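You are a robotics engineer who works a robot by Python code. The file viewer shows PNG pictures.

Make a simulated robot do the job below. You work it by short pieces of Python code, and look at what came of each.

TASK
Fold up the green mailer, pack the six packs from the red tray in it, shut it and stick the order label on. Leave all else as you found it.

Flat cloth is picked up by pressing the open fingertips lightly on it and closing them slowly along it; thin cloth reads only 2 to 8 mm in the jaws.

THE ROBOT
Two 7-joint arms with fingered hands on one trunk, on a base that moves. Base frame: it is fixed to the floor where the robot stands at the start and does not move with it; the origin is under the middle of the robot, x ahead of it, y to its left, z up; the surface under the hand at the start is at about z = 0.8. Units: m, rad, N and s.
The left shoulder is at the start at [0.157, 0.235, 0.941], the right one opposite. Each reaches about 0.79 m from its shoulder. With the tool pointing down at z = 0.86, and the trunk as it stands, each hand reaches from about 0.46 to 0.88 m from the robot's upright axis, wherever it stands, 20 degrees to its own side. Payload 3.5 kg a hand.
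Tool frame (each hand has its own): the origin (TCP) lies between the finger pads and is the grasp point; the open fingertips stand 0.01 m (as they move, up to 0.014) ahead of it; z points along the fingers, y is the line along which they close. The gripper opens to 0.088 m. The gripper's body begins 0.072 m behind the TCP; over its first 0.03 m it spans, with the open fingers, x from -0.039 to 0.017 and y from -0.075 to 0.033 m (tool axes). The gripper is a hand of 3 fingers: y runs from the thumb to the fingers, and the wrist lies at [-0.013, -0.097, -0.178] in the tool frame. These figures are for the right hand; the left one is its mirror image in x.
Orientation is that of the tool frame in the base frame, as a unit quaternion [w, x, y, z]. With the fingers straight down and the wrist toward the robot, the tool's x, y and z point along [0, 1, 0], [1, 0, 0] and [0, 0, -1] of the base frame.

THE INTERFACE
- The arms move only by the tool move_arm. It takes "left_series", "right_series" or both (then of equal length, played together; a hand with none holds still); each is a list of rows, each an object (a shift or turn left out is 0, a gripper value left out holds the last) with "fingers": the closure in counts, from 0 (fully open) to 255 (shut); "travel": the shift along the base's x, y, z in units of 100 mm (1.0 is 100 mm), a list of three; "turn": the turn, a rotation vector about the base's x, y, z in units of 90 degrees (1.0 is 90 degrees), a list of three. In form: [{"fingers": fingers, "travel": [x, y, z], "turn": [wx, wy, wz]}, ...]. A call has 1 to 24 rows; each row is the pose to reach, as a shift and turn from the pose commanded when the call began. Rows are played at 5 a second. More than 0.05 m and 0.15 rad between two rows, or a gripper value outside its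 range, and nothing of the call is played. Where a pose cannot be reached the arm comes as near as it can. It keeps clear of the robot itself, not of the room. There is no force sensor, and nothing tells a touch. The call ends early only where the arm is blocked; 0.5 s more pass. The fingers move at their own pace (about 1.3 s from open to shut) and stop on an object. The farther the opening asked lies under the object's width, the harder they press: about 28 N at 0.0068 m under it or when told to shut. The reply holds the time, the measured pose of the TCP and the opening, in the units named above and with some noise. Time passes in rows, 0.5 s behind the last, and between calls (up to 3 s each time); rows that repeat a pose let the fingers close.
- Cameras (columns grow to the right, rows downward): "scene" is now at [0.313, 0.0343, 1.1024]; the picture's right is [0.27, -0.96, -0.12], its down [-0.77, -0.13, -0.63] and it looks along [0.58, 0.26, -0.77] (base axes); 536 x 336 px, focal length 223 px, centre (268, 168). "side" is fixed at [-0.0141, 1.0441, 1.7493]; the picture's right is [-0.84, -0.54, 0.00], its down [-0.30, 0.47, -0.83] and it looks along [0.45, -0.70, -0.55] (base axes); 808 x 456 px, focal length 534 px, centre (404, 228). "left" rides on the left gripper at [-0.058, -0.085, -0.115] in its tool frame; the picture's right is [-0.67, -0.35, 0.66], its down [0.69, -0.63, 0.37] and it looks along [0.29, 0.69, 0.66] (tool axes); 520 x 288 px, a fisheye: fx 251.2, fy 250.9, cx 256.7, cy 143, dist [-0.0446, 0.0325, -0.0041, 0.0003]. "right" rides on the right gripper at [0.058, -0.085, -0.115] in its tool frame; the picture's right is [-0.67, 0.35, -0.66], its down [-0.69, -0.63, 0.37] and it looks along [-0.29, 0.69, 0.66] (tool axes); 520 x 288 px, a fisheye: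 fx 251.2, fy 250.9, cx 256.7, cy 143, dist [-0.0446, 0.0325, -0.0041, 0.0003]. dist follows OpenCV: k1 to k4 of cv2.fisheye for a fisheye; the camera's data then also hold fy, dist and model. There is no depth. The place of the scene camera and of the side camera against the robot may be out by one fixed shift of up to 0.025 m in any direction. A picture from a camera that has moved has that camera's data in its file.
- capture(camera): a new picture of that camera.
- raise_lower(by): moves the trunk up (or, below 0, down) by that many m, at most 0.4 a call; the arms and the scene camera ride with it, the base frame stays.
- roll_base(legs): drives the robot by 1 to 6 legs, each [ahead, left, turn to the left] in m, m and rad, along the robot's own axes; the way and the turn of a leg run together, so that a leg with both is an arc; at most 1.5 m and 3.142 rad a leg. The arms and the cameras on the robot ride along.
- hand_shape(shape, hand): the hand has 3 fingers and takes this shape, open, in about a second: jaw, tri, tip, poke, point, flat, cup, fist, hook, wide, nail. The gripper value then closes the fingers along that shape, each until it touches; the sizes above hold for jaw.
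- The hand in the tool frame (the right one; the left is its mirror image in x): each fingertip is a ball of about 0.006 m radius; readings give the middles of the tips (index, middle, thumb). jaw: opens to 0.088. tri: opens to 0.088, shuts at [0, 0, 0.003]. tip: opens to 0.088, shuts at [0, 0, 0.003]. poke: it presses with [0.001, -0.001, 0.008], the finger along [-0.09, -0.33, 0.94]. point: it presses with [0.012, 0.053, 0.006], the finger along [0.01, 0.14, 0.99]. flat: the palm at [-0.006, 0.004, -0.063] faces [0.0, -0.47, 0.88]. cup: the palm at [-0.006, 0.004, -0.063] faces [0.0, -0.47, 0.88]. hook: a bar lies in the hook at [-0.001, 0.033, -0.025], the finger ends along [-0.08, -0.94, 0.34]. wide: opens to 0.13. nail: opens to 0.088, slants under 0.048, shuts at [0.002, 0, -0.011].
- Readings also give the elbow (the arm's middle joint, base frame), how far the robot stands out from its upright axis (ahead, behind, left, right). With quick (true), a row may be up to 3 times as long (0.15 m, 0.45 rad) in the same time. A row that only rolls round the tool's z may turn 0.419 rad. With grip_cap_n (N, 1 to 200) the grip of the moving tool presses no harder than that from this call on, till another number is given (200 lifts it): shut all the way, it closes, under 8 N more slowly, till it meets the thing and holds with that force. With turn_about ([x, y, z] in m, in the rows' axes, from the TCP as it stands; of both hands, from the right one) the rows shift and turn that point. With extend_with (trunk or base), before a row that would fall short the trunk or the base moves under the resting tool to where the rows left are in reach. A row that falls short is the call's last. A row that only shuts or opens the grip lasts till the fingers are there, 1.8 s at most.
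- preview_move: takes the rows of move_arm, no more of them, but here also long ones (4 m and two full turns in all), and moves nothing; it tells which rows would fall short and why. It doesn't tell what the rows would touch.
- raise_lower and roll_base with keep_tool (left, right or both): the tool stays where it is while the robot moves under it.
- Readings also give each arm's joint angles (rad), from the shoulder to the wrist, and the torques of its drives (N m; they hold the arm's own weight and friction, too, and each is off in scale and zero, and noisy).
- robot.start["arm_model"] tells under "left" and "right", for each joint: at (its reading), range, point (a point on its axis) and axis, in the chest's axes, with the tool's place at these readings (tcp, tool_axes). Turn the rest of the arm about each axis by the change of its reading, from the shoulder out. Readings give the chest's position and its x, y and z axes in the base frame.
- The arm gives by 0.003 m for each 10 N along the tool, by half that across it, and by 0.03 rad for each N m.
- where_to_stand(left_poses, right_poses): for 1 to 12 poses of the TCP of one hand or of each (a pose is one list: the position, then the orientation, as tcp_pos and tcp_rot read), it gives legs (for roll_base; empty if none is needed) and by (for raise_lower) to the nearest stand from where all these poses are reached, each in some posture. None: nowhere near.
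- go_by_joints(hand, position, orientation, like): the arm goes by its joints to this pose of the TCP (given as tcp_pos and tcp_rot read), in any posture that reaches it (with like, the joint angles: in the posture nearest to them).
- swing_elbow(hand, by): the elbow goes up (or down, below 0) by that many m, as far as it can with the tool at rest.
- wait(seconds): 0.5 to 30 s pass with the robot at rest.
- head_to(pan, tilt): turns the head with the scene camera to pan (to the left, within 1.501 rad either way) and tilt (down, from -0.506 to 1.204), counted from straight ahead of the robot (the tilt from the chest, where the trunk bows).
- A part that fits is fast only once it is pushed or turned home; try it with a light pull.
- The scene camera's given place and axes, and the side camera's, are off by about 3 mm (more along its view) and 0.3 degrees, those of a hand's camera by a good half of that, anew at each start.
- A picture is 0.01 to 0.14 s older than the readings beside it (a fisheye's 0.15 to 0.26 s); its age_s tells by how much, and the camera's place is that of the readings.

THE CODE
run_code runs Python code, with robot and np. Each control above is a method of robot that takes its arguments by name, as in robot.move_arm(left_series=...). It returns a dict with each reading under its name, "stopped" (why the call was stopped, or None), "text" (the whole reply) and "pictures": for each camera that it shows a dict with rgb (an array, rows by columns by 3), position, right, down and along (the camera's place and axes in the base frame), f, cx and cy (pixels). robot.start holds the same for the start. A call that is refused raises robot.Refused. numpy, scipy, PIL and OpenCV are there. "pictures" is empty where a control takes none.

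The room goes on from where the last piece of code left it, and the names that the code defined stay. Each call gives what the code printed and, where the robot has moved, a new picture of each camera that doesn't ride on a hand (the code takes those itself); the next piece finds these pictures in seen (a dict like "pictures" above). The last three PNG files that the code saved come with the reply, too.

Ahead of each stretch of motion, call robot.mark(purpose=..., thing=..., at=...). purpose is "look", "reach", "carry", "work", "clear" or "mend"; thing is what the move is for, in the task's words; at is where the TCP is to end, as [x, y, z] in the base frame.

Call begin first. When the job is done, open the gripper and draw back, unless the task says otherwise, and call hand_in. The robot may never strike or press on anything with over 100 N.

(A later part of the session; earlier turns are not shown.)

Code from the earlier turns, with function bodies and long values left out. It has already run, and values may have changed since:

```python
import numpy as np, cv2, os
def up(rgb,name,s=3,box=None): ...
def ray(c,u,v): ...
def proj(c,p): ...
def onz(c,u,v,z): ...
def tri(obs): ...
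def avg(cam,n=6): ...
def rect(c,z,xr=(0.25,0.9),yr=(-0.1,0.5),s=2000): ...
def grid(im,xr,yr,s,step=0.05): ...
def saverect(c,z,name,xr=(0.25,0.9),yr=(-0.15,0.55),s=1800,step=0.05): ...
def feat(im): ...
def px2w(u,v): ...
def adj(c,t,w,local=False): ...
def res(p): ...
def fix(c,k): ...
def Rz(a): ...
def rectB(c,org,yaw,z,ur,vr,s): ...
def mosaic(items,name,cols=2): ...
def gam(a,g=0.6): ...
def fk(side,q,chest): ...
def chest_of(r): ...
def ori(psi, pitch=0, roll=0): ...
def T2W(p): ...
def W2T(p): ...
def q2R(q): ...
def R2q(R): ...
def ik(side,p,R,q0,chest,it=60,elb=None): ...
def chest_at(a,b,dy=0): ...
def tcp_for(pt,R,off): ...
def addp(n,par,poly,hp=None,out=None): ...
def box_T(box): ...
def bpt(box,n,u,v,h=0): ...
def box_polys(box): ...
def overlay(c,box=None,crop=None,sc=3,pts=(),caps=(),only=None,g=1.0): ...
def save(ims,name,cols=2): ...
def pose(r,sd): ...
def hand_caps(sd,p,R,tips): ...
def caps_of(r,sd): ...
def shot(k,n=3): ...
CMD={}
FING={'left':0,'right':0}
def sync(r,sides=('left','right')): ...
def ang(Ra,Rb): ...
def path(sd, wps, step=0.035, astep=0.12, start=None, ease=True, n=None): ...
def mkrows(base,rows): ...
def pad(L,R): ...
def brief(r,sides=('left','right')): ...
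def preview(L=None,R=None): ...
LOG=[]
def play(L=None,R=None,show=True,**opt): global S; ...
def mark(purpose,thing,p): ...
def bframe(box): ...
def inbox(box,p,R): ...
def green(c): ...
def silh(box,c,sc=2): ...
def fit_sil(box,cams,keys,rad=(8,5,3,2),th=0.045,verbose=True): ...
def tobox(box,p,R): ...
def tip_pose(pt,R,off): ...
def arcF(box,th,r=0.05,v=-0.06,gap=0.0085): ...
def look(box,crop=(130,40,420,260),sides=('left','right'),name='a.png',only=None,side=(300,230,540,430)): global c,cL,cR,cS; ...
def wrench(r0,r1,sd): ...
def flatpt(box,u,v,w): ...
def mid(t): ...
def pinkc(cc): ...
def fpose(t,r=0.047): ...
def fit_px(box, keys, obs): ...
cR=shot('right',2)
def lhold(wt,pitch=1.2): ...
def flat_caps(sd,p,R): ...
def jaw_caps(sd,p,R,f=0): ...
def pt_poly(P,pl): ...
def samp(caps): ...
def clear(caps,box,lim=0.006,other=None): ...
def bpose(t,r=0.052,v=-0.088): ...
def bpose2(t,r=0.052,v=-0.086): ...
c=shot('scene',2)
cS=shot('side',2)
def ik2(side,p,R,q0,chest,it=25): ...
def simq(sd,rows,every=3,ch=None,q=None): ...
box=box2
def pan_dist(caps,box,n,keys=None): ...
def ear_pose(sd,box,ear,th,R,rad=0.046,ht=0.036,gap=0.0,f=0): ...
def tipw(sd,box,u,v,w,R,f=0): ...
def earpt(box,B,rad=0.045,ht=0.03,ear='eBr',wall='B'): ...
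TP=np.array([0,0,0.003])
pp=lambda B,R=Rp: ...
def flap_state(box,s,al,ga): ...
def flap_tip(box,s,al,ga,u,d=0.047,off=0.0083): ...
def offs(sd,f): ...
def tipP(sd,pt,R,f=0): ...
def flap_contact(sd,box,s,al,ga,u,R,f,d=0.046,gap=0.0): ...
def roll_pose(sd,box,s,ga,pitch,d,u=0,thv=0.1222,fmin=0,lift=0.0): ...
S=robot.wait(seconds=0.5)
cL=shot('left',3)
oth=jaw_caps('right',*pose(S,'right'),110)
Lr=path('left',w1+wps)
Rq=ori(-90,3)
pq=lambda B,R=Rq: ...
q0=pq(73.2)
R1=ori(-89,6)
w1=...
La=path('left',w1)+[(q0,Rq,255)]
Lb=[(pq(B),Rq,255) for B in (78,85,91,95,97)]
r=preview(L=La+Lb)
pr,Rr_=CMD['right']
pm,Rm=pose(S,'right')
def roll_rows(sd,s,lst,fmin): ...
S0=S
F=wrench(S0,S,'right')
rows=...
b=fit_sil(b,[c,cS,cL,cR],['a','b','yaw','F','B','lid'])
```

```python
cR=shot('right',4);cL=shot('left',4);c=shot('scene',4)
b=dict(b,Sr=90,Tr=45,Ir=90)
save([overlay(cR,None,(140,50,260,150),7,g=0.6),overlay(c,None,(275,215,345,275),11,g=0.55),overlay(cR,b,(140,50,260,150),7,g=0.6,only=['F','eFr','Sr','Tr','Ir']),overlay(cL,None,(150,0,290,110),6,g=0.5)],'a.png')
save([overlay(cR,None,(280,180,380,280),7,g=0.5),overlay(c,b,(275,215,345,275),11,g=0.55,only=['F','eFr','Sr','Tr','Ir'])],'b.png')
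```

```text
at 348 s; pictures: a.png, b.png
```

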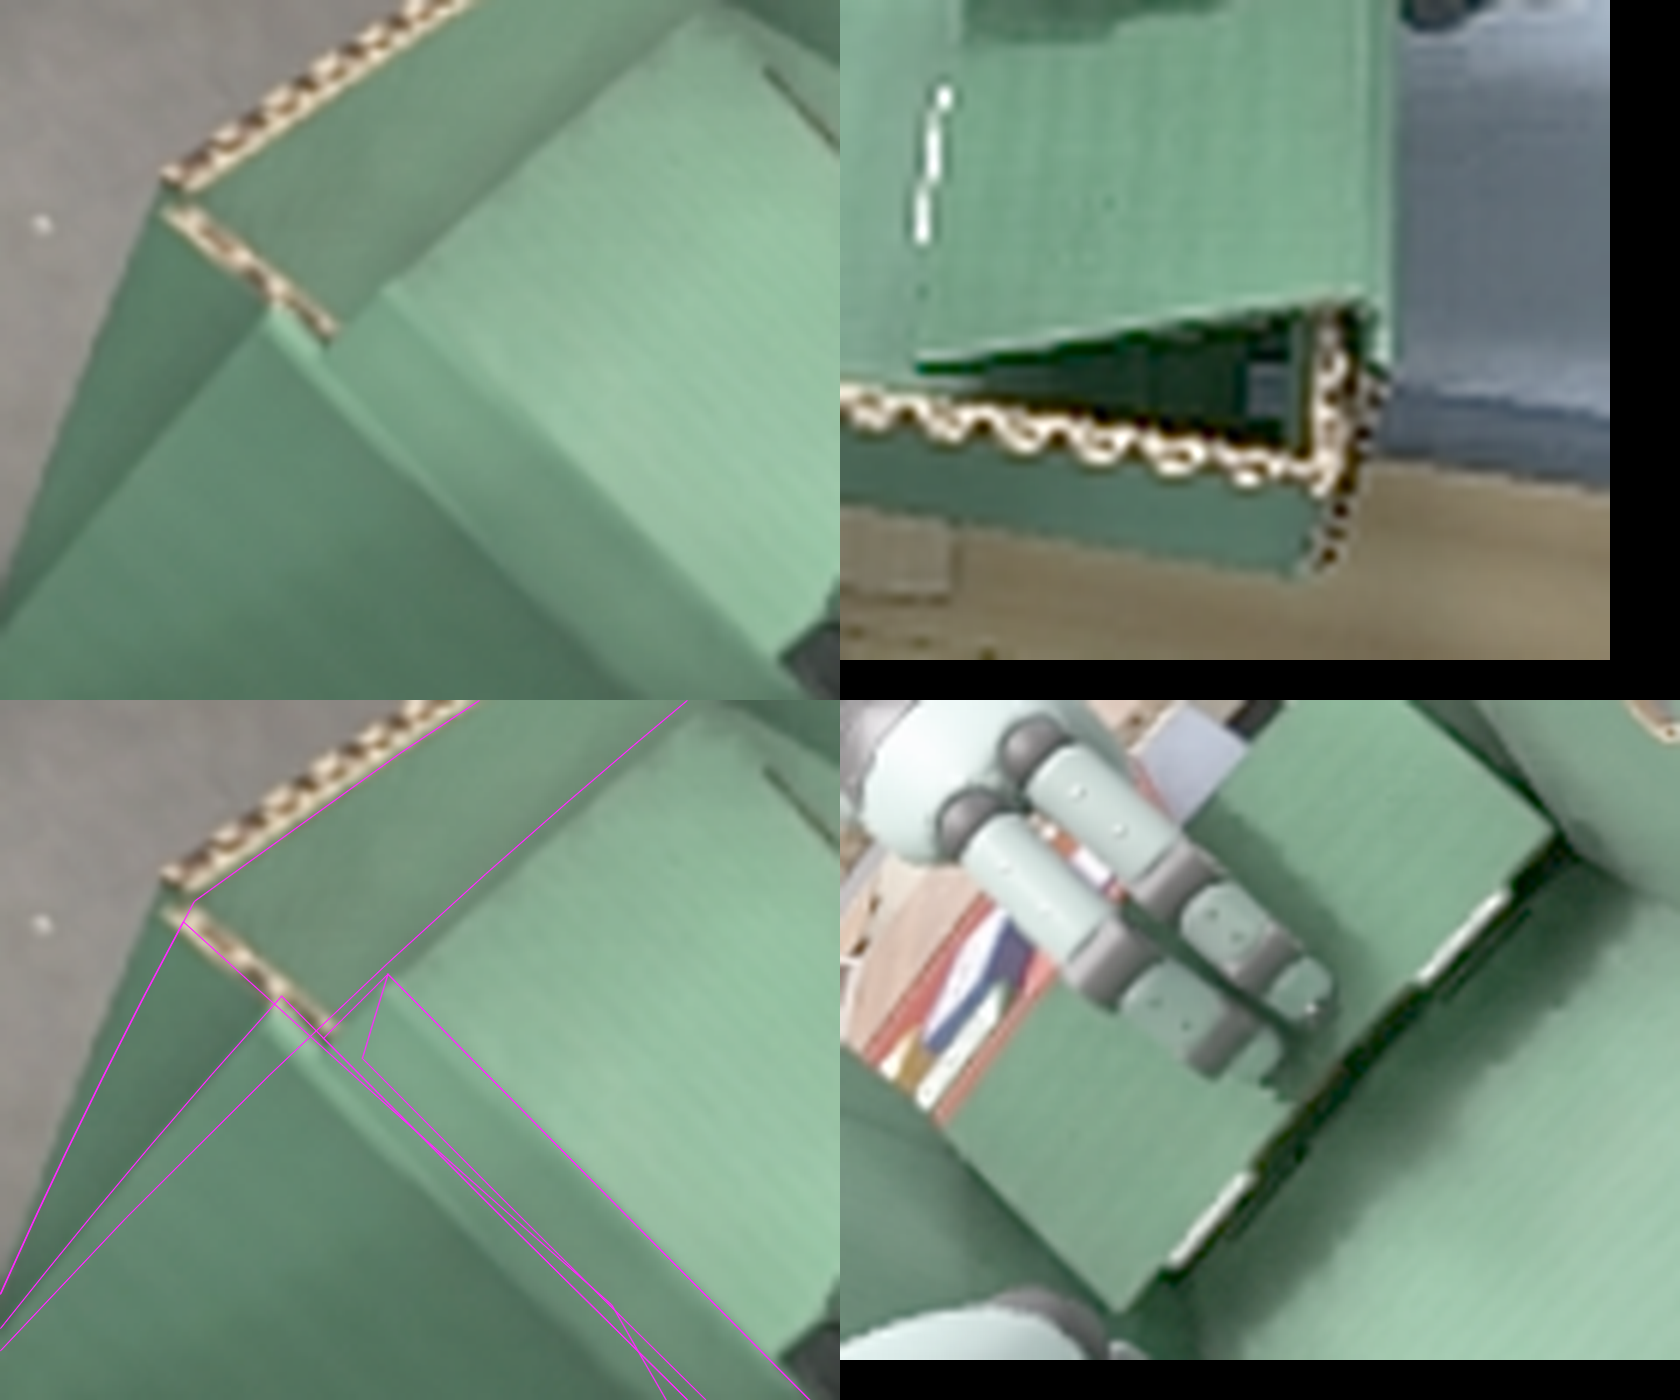

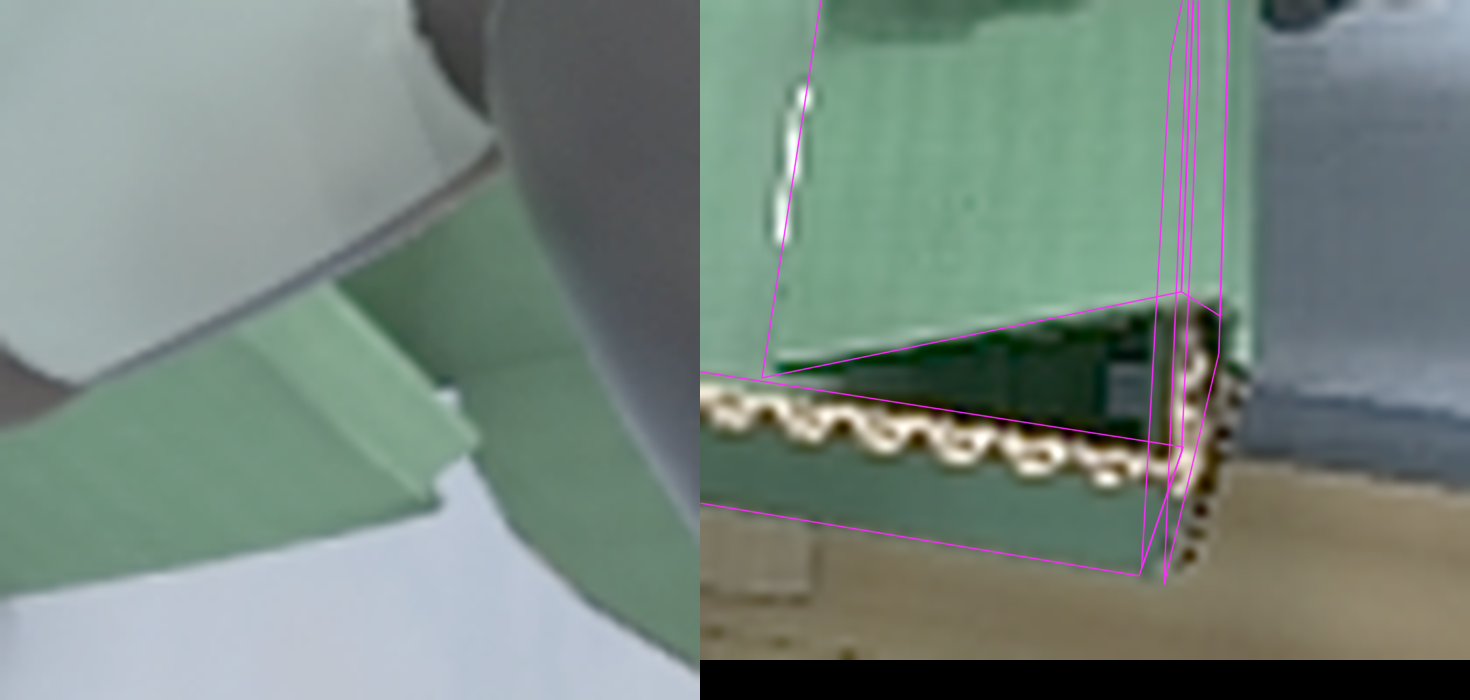

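```python
box.update(a=0.0436,b=0.0395,yaw=-0.6,F=81,B=90,lid=-9,Sr=90,Tr=42,Ir=86,eFl=82,eBl=88)
rows=roll_rows('right','r',[(150,8),(138,11),(130,13)],106);print([round(r[2]) for r in rows])
Rq2=ori(-83,3)
pf=lambda F,R=Rq2:tip_pose(earpt(box,F,ear='eFl',wall='F',rad=0.043),R,TP)[0]
pl,Rl_=CMD['left'];g0=pf(80.5)
La=[(pl+[0.001,0,0.003],Rl_,255),(pl+[0.001,0,0.003],Rl_,130)]
La+=path('left',[(g0+[0.012,-0.002,0.001],Rq2,130,0.02),(g0,Rq2,165,0.012)],start=La[-1])+[(g0,Rq2,255)]
Lb=[(pf(F),Rq2,255) for F in (86,92,96)]
for p,R,f in La: print(np.round(tobox(box,p,R)[0],3),round(f),clear(jaw_caps('left',p,R,f),dict(box,eFl=76),0.006))
r=preview(L=La+Lb);assert 'every row' in r['text']
mark('mend','green mailer: set the front wall upright by its left ear',Lb[-1][0])
play(R=rows);print(wrench(S0,S,'right'))
play(L=La+Lb);brief(S,['right'])
b=dict(box,F=90,B=82)
look(b,crop=(130,110,380,300))
b=fit_sil(b,[c,cS,cL,cR],['a','b','yaw','F','B','lid'])
```

```text
[160, 137, 126]
[0.024 0.111 0.03 ] 255 i2-eBl:1 m2-eBl:0 th2-eBl:-3
[0.024 0.111 0.03 ] 130 
[0.015 0.112 0.033] 130 
[-0.003  0.113  0.038] 130 
[-0.017  0.115  0.04 ] 130 
[-0.029  0.116  0.04 ] 152 
[-0.033  0.117  0.04 ] 165 
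[-0.033  0.117  0.04 ] 255 i2-eFl:3 m2-eFl:4 th2-eFl:-6
PREVIEW 11 every row is in reach
left fingertips at the last pose, as now bent (base frame): [[0.356, 0.324, 0.826], [0.369, 0.326, 0.827], [0.359, 0.333, 0.827]]
t 351.2 stopped None
right p [ 0.0412 -0.0564  0.0444] err [ 0.6 -0.9  0.5] rot [-0.3  0.2 -0.1] w 0.0445 jaw elb [-0.045 -0.454  0.14 ]
   tips [[0.0356, -0.0246, 0.049], [0.0514, -0.0248, 0.0487], [0.0389, -0.0809, 0.0361]] loc [[0.006, 0.032, 0.0025], [-0.0098, 0.0319, 0.0027], [0.002, -0.0257, 0.0027]]
   q [1.756, 0.976, -0.995, 1.925, 2.119, -1.08, 0.017] tq [12.88, 2.91, 5.47, -0.08, 0.09, 0.58, 0.07]
EXTRA ["right joints allow a turn about the tool's z of: [2.793, -1.222]"]
[ 0.4 -1.9 -1.2]
t 356.9 stopped None
left p [0.0225 0.1559 0.0306] err [ 1.8 -1.   0.8] rot [-0.2  0.5  0.1] w 0.0 jaw elb [-0.214  0.433  0.199]
   tips [[0.0169, 0.1539, 0.0277], [0.0286, 0.1531, 0.0276], [0.0219, 0.1627, 0.0281]] loc [[-0.0057, 0.0011, 0.003], [0.0058, 0.0033, 0.0031], [0.0003, -0.007, 0.0021]]
   q [1.384, 1.705, -0.817, 2.042, 2.618, -1.253, -0.482] tq [6.49, 6.42, 3.66, -0.43, -0.31, -0.26, -0.07]
EXTRA ["left joints allow a turn about the tool's z of: [0.524, -2.269]"]
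t 356.9 stopped None
right p [ 0.0405 -0.055   0.044 ] err [-0.1  0.4  0.1] rot [-0.3  0.2 -0.1] w 0.041 jaw elb [-0.049 -0.456  0.145]
   tips [[0.0351, -0.0277, 0.0472], [0.0504, -0.0266, 0.0474], [0.0386, -0.0747, 0.038]] loc [[0.0058, 0.0273, 0.0029], [-0.0095, 0.0286, 0.0029], [0.0017, -0.0205, 0.0016]]
   q [1.737, 0.967, -1.0, 1.916, 2.112, -1.073, 0.002] tq [11.92, 4.57, 4.85, -0.32, -0.02, -0.03, 0.01]
EXTRA ["left joints allow a turn about the tool's z of: [0.524, -2.269]"]
{'a': 0.0442, 'b': 0.042, 'yaw': -0.4273, 'F': 93.3164, 'B': 77.1546, 'lid': -9.3699} 678 med 0.52
at 357 s; pictures: scene, side, a.png
```

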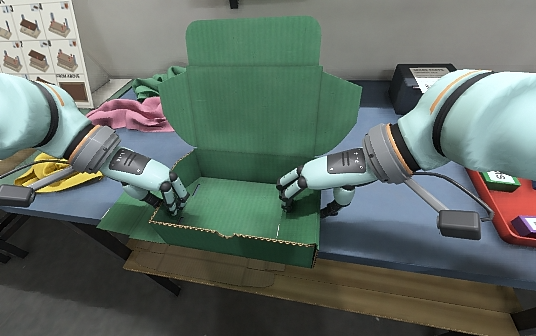

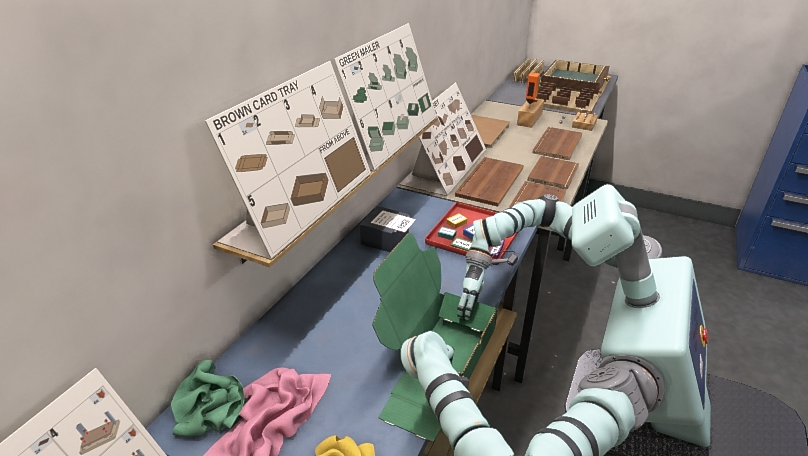

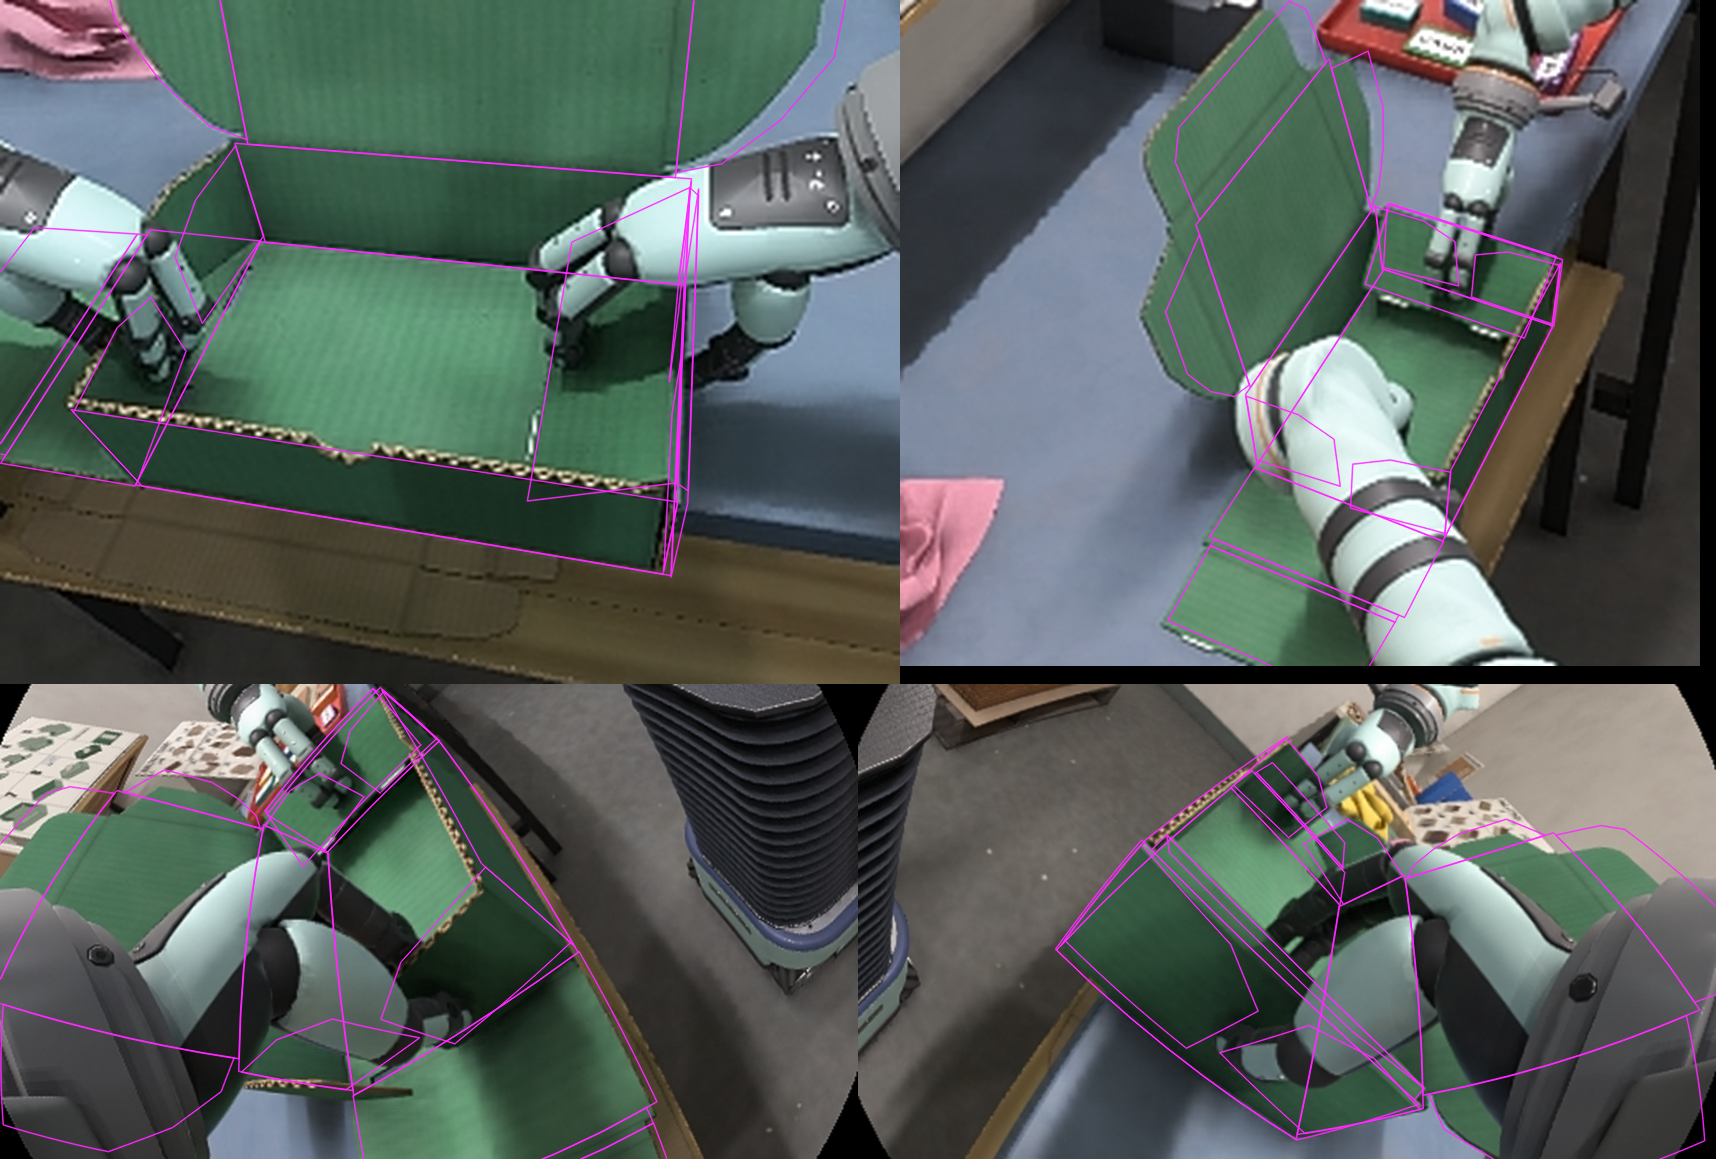

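```python
box.update({k:b[k] for k in ['a','b','yaw','F','B','lid']})
cR2=shot('right',4);cL2=shot('left',4);c2=shot('scene',4)
b=dict(box,Sr=90,Tr=45,Ir=90)
save([overlay(cR2,None,(140,50,260,150),7,g=0.6),overlay(c2,None,(270,215,340,275),11,g=0.55),overlay(cR2,b,(140,50,260,150),7,g=0.6,only=['F','eFr','Sr','Tr','Ir']),overlay(cL2,b,(150,0,290,110),6,g=0.5,only=['Ir'])],'a.png')
save([overlay(cR2,None,(280,180,380,280),7,g=0.5),overlay(cR2,b,(280,180,380,280),7,g=0.5,only=['B','eBr','Sr','Tr','Ir'])],'b.png')
```

```text
at 357 s; pictures: a.png, b.png
```

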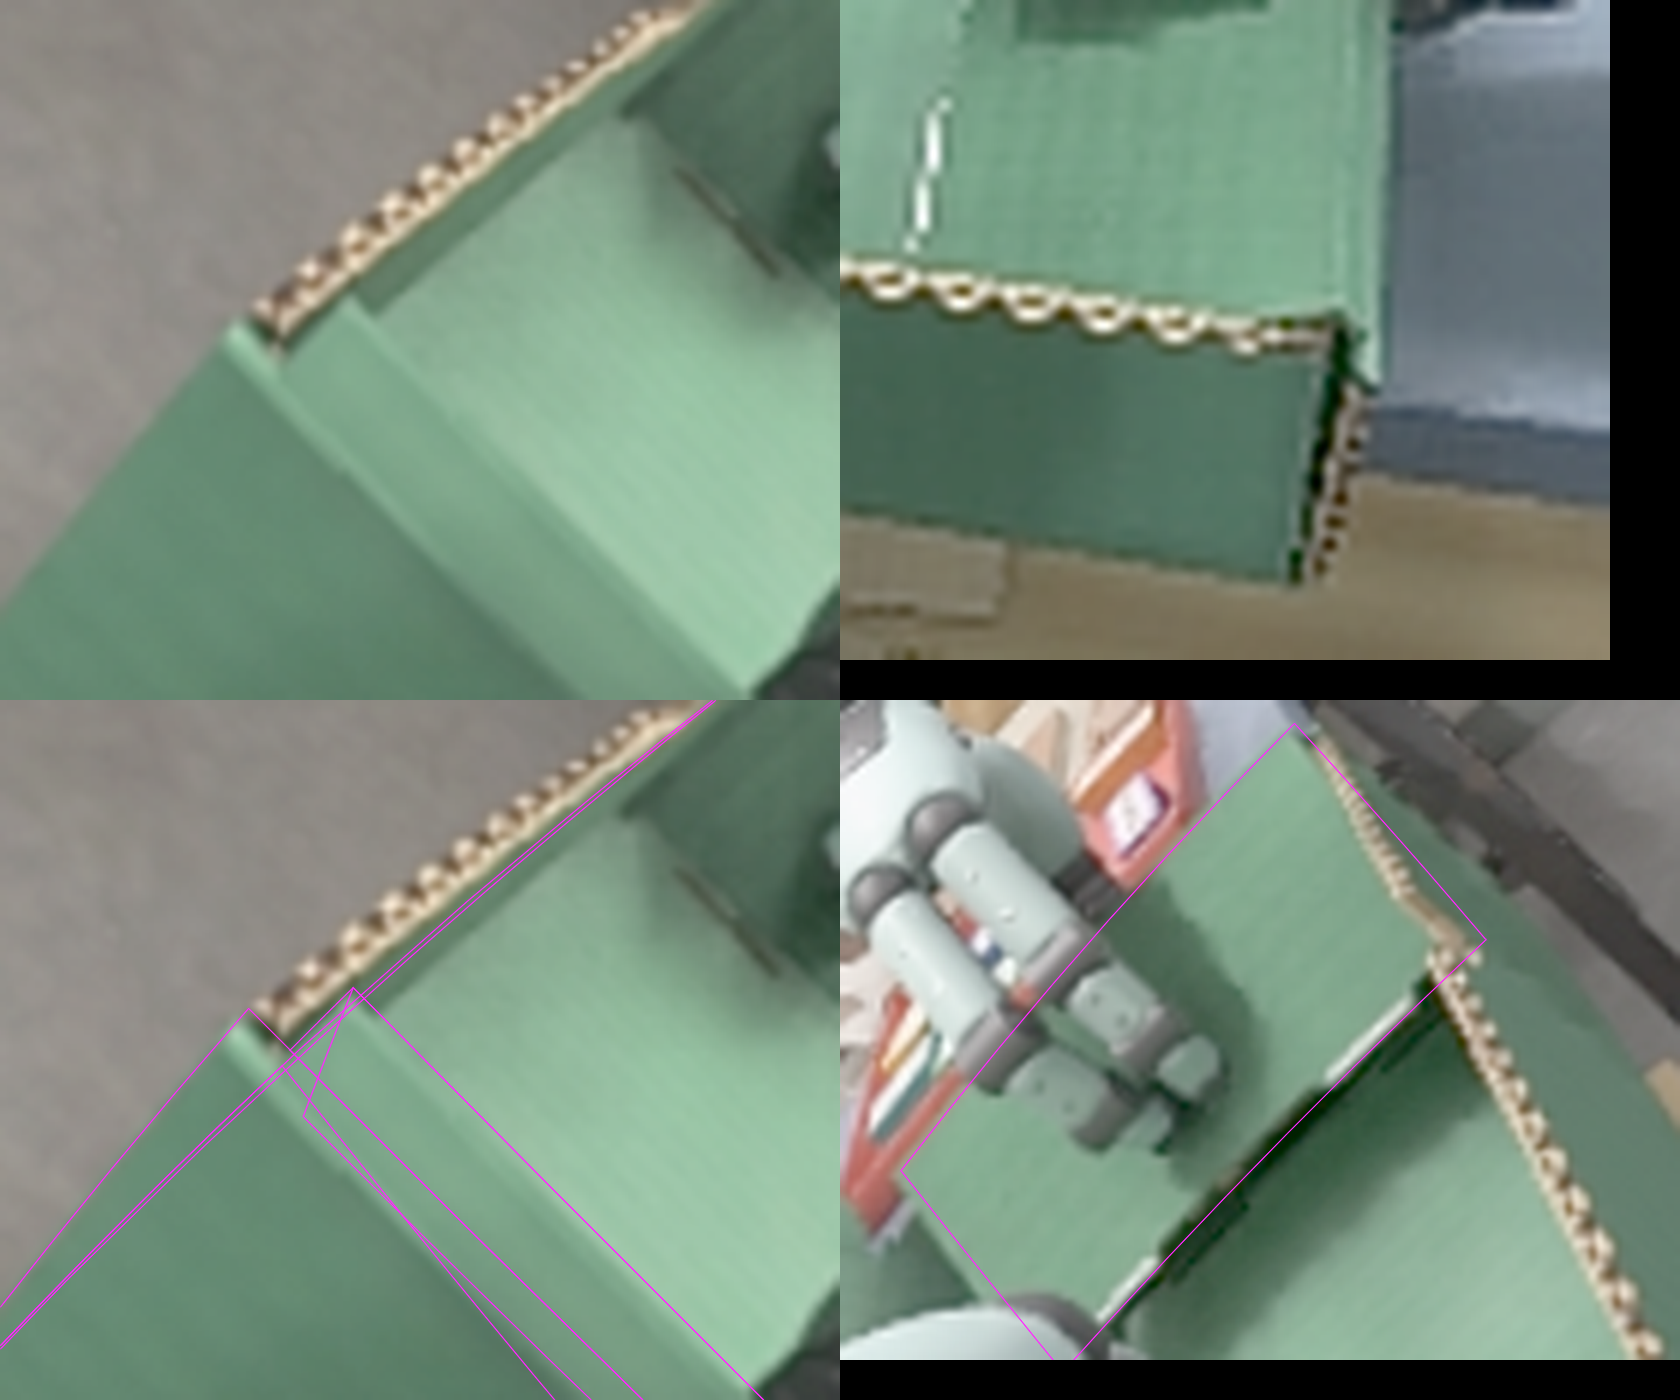

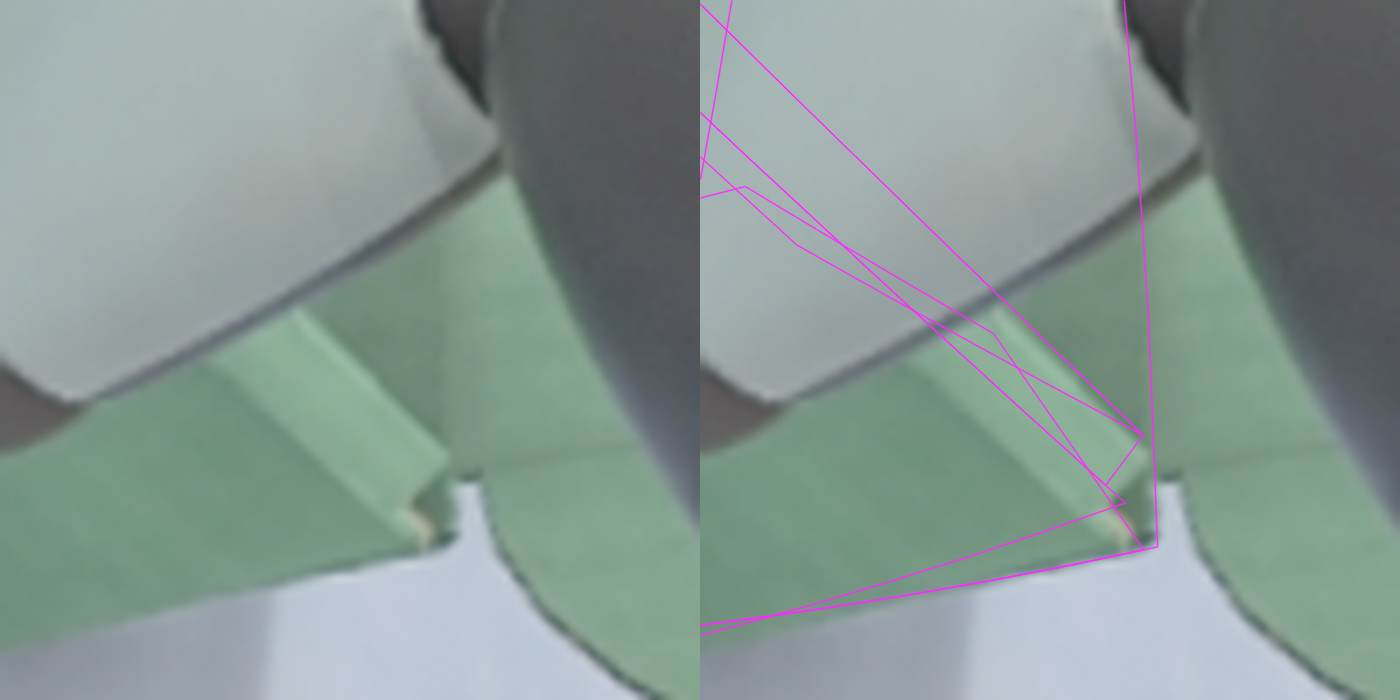

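```python
box.update(eBl=65,eFl=83,Tr=38,Ir=94)
b=fit_sil(box,[c2,cS,cL2,cR2],['a','b','yaw','F','B','lid','eBl'])
box.update({k:b[k] for k in ['a','b','yaw','B','lid','eBl']})
print(box)
gl=CMD['left'][0]
Rq=ori(-92,3)
def pq(B,e=84,R=Rq): return tip_pose(earpt(dict(box,eBl=e),B,ear='eBl'),R,TP)[0]
q0=pq(box['B']);q1=pq(box['B'],76)
La=[(gl+[-0.003,0,0.003],Rq2,255),(gl+[-0.0065,0,0.0065],Rq2,255),(gl+[-0.0065,0,0.0065],Rq2,110)]
La+=path('left',[(q1+[-0.012,0,0.0],Rq,110,0.02),(q0,Rq,150,0.012)],start=La[-1])+[(q0,Rq,255)]
Lb=[(pq(B,87),Rq,255) for B in (86,92,97)]
for p,R,f in La: print(np.round(tobox(box,p,R)[0],3),round(f),clear(jaw_caps('left',p,R,f),dict(box,F=84,eFl=78),0.006))
r=preview(L=La+Lb)
```

```text
{'a': 0.0442, 'b': 0.042, 'yaw': -0.4466, 'F': 93.2742, 'B': 77.2947, 'lid': -9.555, 'eBl': 71.1729} 681 med 0.53
{'a': 0.04424896591093781, 'b': 0.04201990434957861, 'yaw': -0.4466062583736175, 'w': 0.0013707500860506315, 'F': 93.31637487950098, 'B': 77.29470114309134, 'lid': -9.55502911045434, 'tuck': -5.0520838603141796, 'eBl': 71.1728790432449, 'eBr': 92, 'eFr': 90, 'Sr': 90, 'Tr': 38, 'Ir': 94, 'eFl': 83}
[-0.027  0.115  0.031] 255 i2-eFl:4 m2-eFl:6 th2-eFl:-7
[-0.031  0.115  0.035] 255 i2-eFl:4 m2-eFl:5 th2-eFl:-7
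[-0.031  0.115  0.035] 110 
[-0.021  0.117  0.037] 110 
[0.001 0.121 0.04 ] 110 
[0.017 0.122 0.042] 110 
[0.029 0.119 0.042] 134 
[0.033 0.116 0.042] 150 th2-eBl:6
[0.033 0.116 0.042] 255 th2-eBl:-8
PREVIEW 12 every row is in reach
left fingertips at the last pose, as now bent (base frame): [[0.401, 0.329, 0.825], [0.412, 0.328, 0.825], [0.406, 0.337, 0.826]]
at 357 s; pictures: scene, side
```

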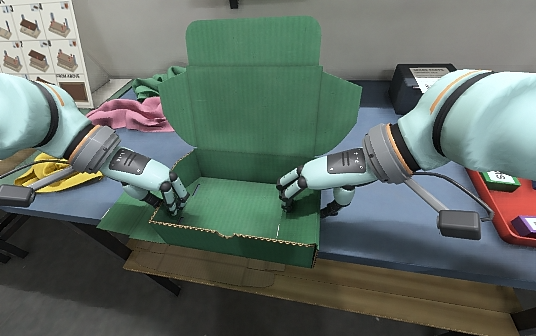

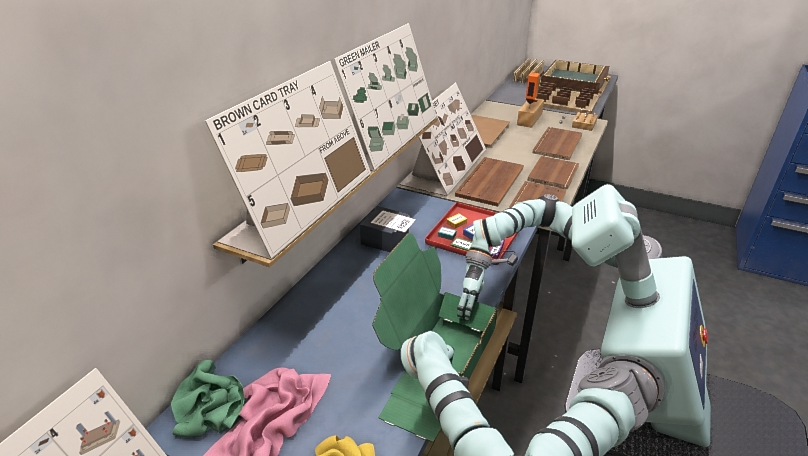

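```python
mark('mend','green mailer: hold the back wall upright by its left ear',Lb[-1][0])
play(L=La+Lb);brief(S,['right'])
b=dict(box,F=84,B=90,eBl=87,eFl=78)
look(b,crop=(130,110,380,300))
b=fit_sil(b,[c,cS,cL,cR],['a','b','yaw','F','B','lid','eFl'])
```

```text
t 362.9 stopped None
left p [0.0682 0.1524 0.0327] err [ 1.7 -3.   4. ] rot [-0.2 -0.2  0.4] w 0.0 jaw elb [-0.158  0.416  0.169]
   tips [[0.0633, 0.1502, 0.0295], [0.0751, 0.1491, 0.0301], [0.0687, 0.1592, 0.0302]] loc [[-0.0048, 0.0021, 0.0033], [0.007, 0.0029, 0.0028], [0.0003, -0.007, 0.0021]]
   q [1.463, 1.492, -0.824, 1.789, 2.672, -1.513, -0.532] tq [6.04, 4.06, 1.69, 0.89, -0.03, -0.64, 0.13]
EXTRA ["left joints allow a turn about the tool's z of: [0.349, -2.443]"]
t 362.9 stopped None
right p [ 0.0406 -0.0553  0.0441] err [0.  0.1 0.2] rot [-0.3  0.2 -0.1] w 0.0394 jaw elb [-0.049 -0.456  0.145]
   tips [[0.0364, -0.0263, 0.0478], [0.0511, -0.028, 0.047], [0.04, -0.0769, 0.037]] loc [[0.0046, 0.0291, 0.0028], [-0.0101, 0.0274, 0.0032], [0.0003, -0.0226, 0.0022]]
   q [1.737, 0.969, -1.0, 1.916, 2.11, -1.073, 0.002] tq [11.48, 3.54, 4.82, -0.43, 0.18, 0.11, 0.02]
EXTRA ["left joints allow a turn about the tool's z of: [0.349, -2.443]"]
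{'a': 0.042, 'b': 0.0423, 'yaw': 0.8775, 'F': 87.0379, 'B': 88.6803, 'lid': -7.0876, 'eFl': 75.3824} 481 med 0.49
at 363 s; pictures: scene, side, a.png
```

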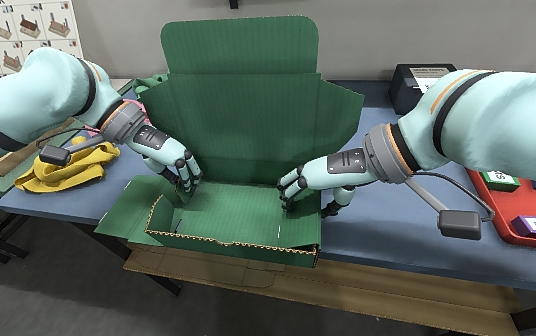

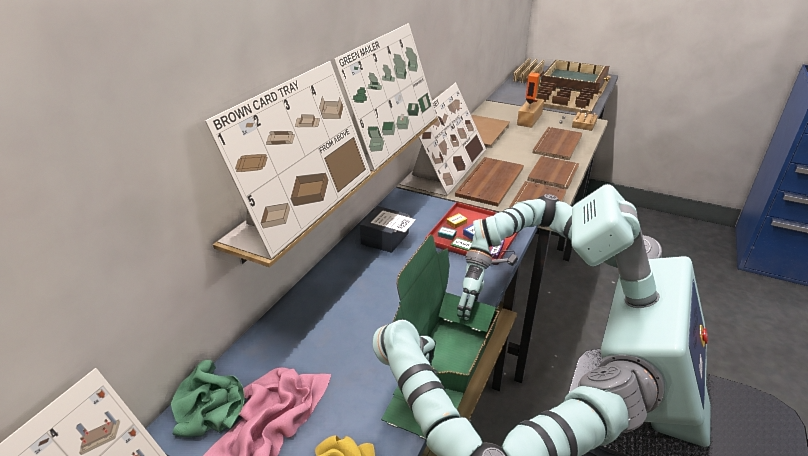

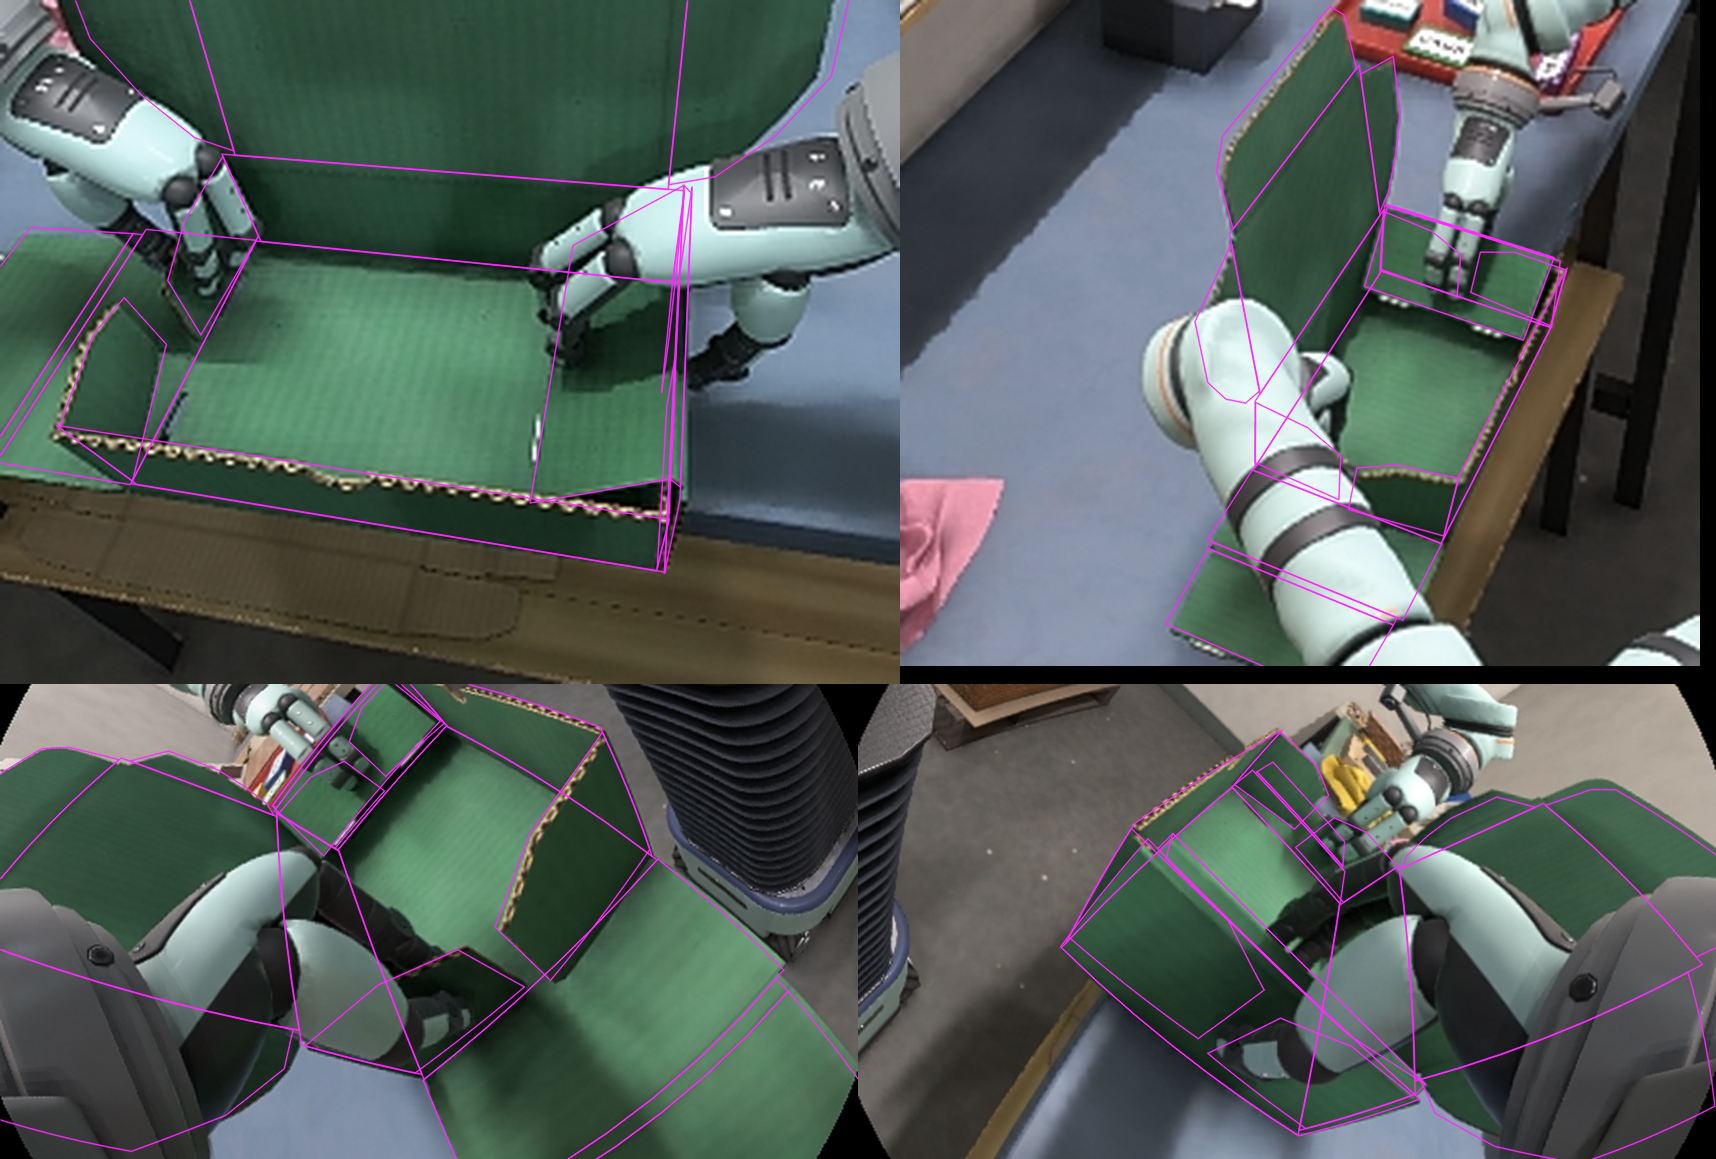

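```python
box.update(a=0.0425,b=0.0423,yaw=0.7,F=86,B=89,lid=-7.5,eFl=76,eBl=86)
def roll_rows(sd,s,lst,fmin,thv=0.1208):
    rows=[]
    for ga,pt in lst:
        t,R,f,bb=roll_pose(sd,box,s,ga,pt,0.046 if ga<150 else 0.045,thv=thv);f=max(f,fmin);rows.append((tipP(sd,t,R,f),R,f))
    return rows
rows=roll_rows('right','r',[(136,11),(143,9.5),(150,8)],106);print([round(r[2]) for r in rows])
mark('work','green mailer: roll the right inner wall in',rows[-1][0])
S0=S;play(R=rows);F=wrench(S0,S,'right');print(F)
ga=150
if np.linalg.norm(F)<9:
    rows=roll_rows('right','r',[(156,7),(162,6),(168,5)],106);print([round(r[2]) for r in rows])
    play(R=rows);print(wrench(S0,S,'right'));ga=168
b=flap_state(box,'r',90,ga)
look(b,crop=(230,130,390,290),side=(410,260,530,370))
b=fit_sil(b,[c,cS,cL,cR],['a','b','yaw','F','B','lid'])
```

```text
[139, 150, 164]
t 364.1 stopped None
right p [ 0.042  -0.0595  0.0341] err [ 0.3 -2.5 -0.6] rot [-0.1 -0.2 -0.1] w 0.0224 jaw elb [-0.042 -0.443  0.152]
   tips [[0.037, -0.0436, 0.0348], [0.0508, -0.0427, 0.0337], [0.0413, -0.0674, 0.0327]] loc [[0.0049, 0.0159, 0.0015], [-0.0089, 0.0165, 0.0027], [0.0008, -0.008, 0.0003]]
   q [1.78, 0.944, -1.044, 1.887, 2.131, -1.15, 0.017] tq [13.24, 1.85, 6.05, -0.65, 0.18, 1.04, 0.06]
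EXTRA ["right joints allow a turn about the tool's z of: [2.793, -1.047]"]
[-1.6 -6.3 -1.9]
[175, 187, 200]
t 365.4 stopped None
right p [ 0.0417 -0.064   0.0286] err [-0.1 -1.1  0.7] rot [ 0.  -0.1  0. ] w 0.02 jaw elb [-0.04  -0.448  0.159]
   tips [[0.0353, -0.0493, 0.0279], [0.0504, -0.049, 0.027], [0.0411, -0.07, 0.0273]] loc [[0.0062, 0.0147, 0.002], [-0.0089, 0.0147, 0.0029], [0.0007, -0.0061, 0.0008]]
   q [1.798, 0.944, -1.07, 1.883, 2.135, -1.185, 0.038] tq [13.24, 3.5, 5.74, -0.01, 0.24, 0.6, 0.1]
EXTRA ["right joints allow a turn about the tool's z of: [2.793, -1.047]"]
[ 0.9 -0.2 -3.5]
{'a': 0.0408, 'b': 0.0472, 'yaw': 0.7159, 'F': 88.0829, 'B': 88.9712, 'lid': -8.1728} 498 med 0.47
at 365 s; pictures: scene, side, a.png
```

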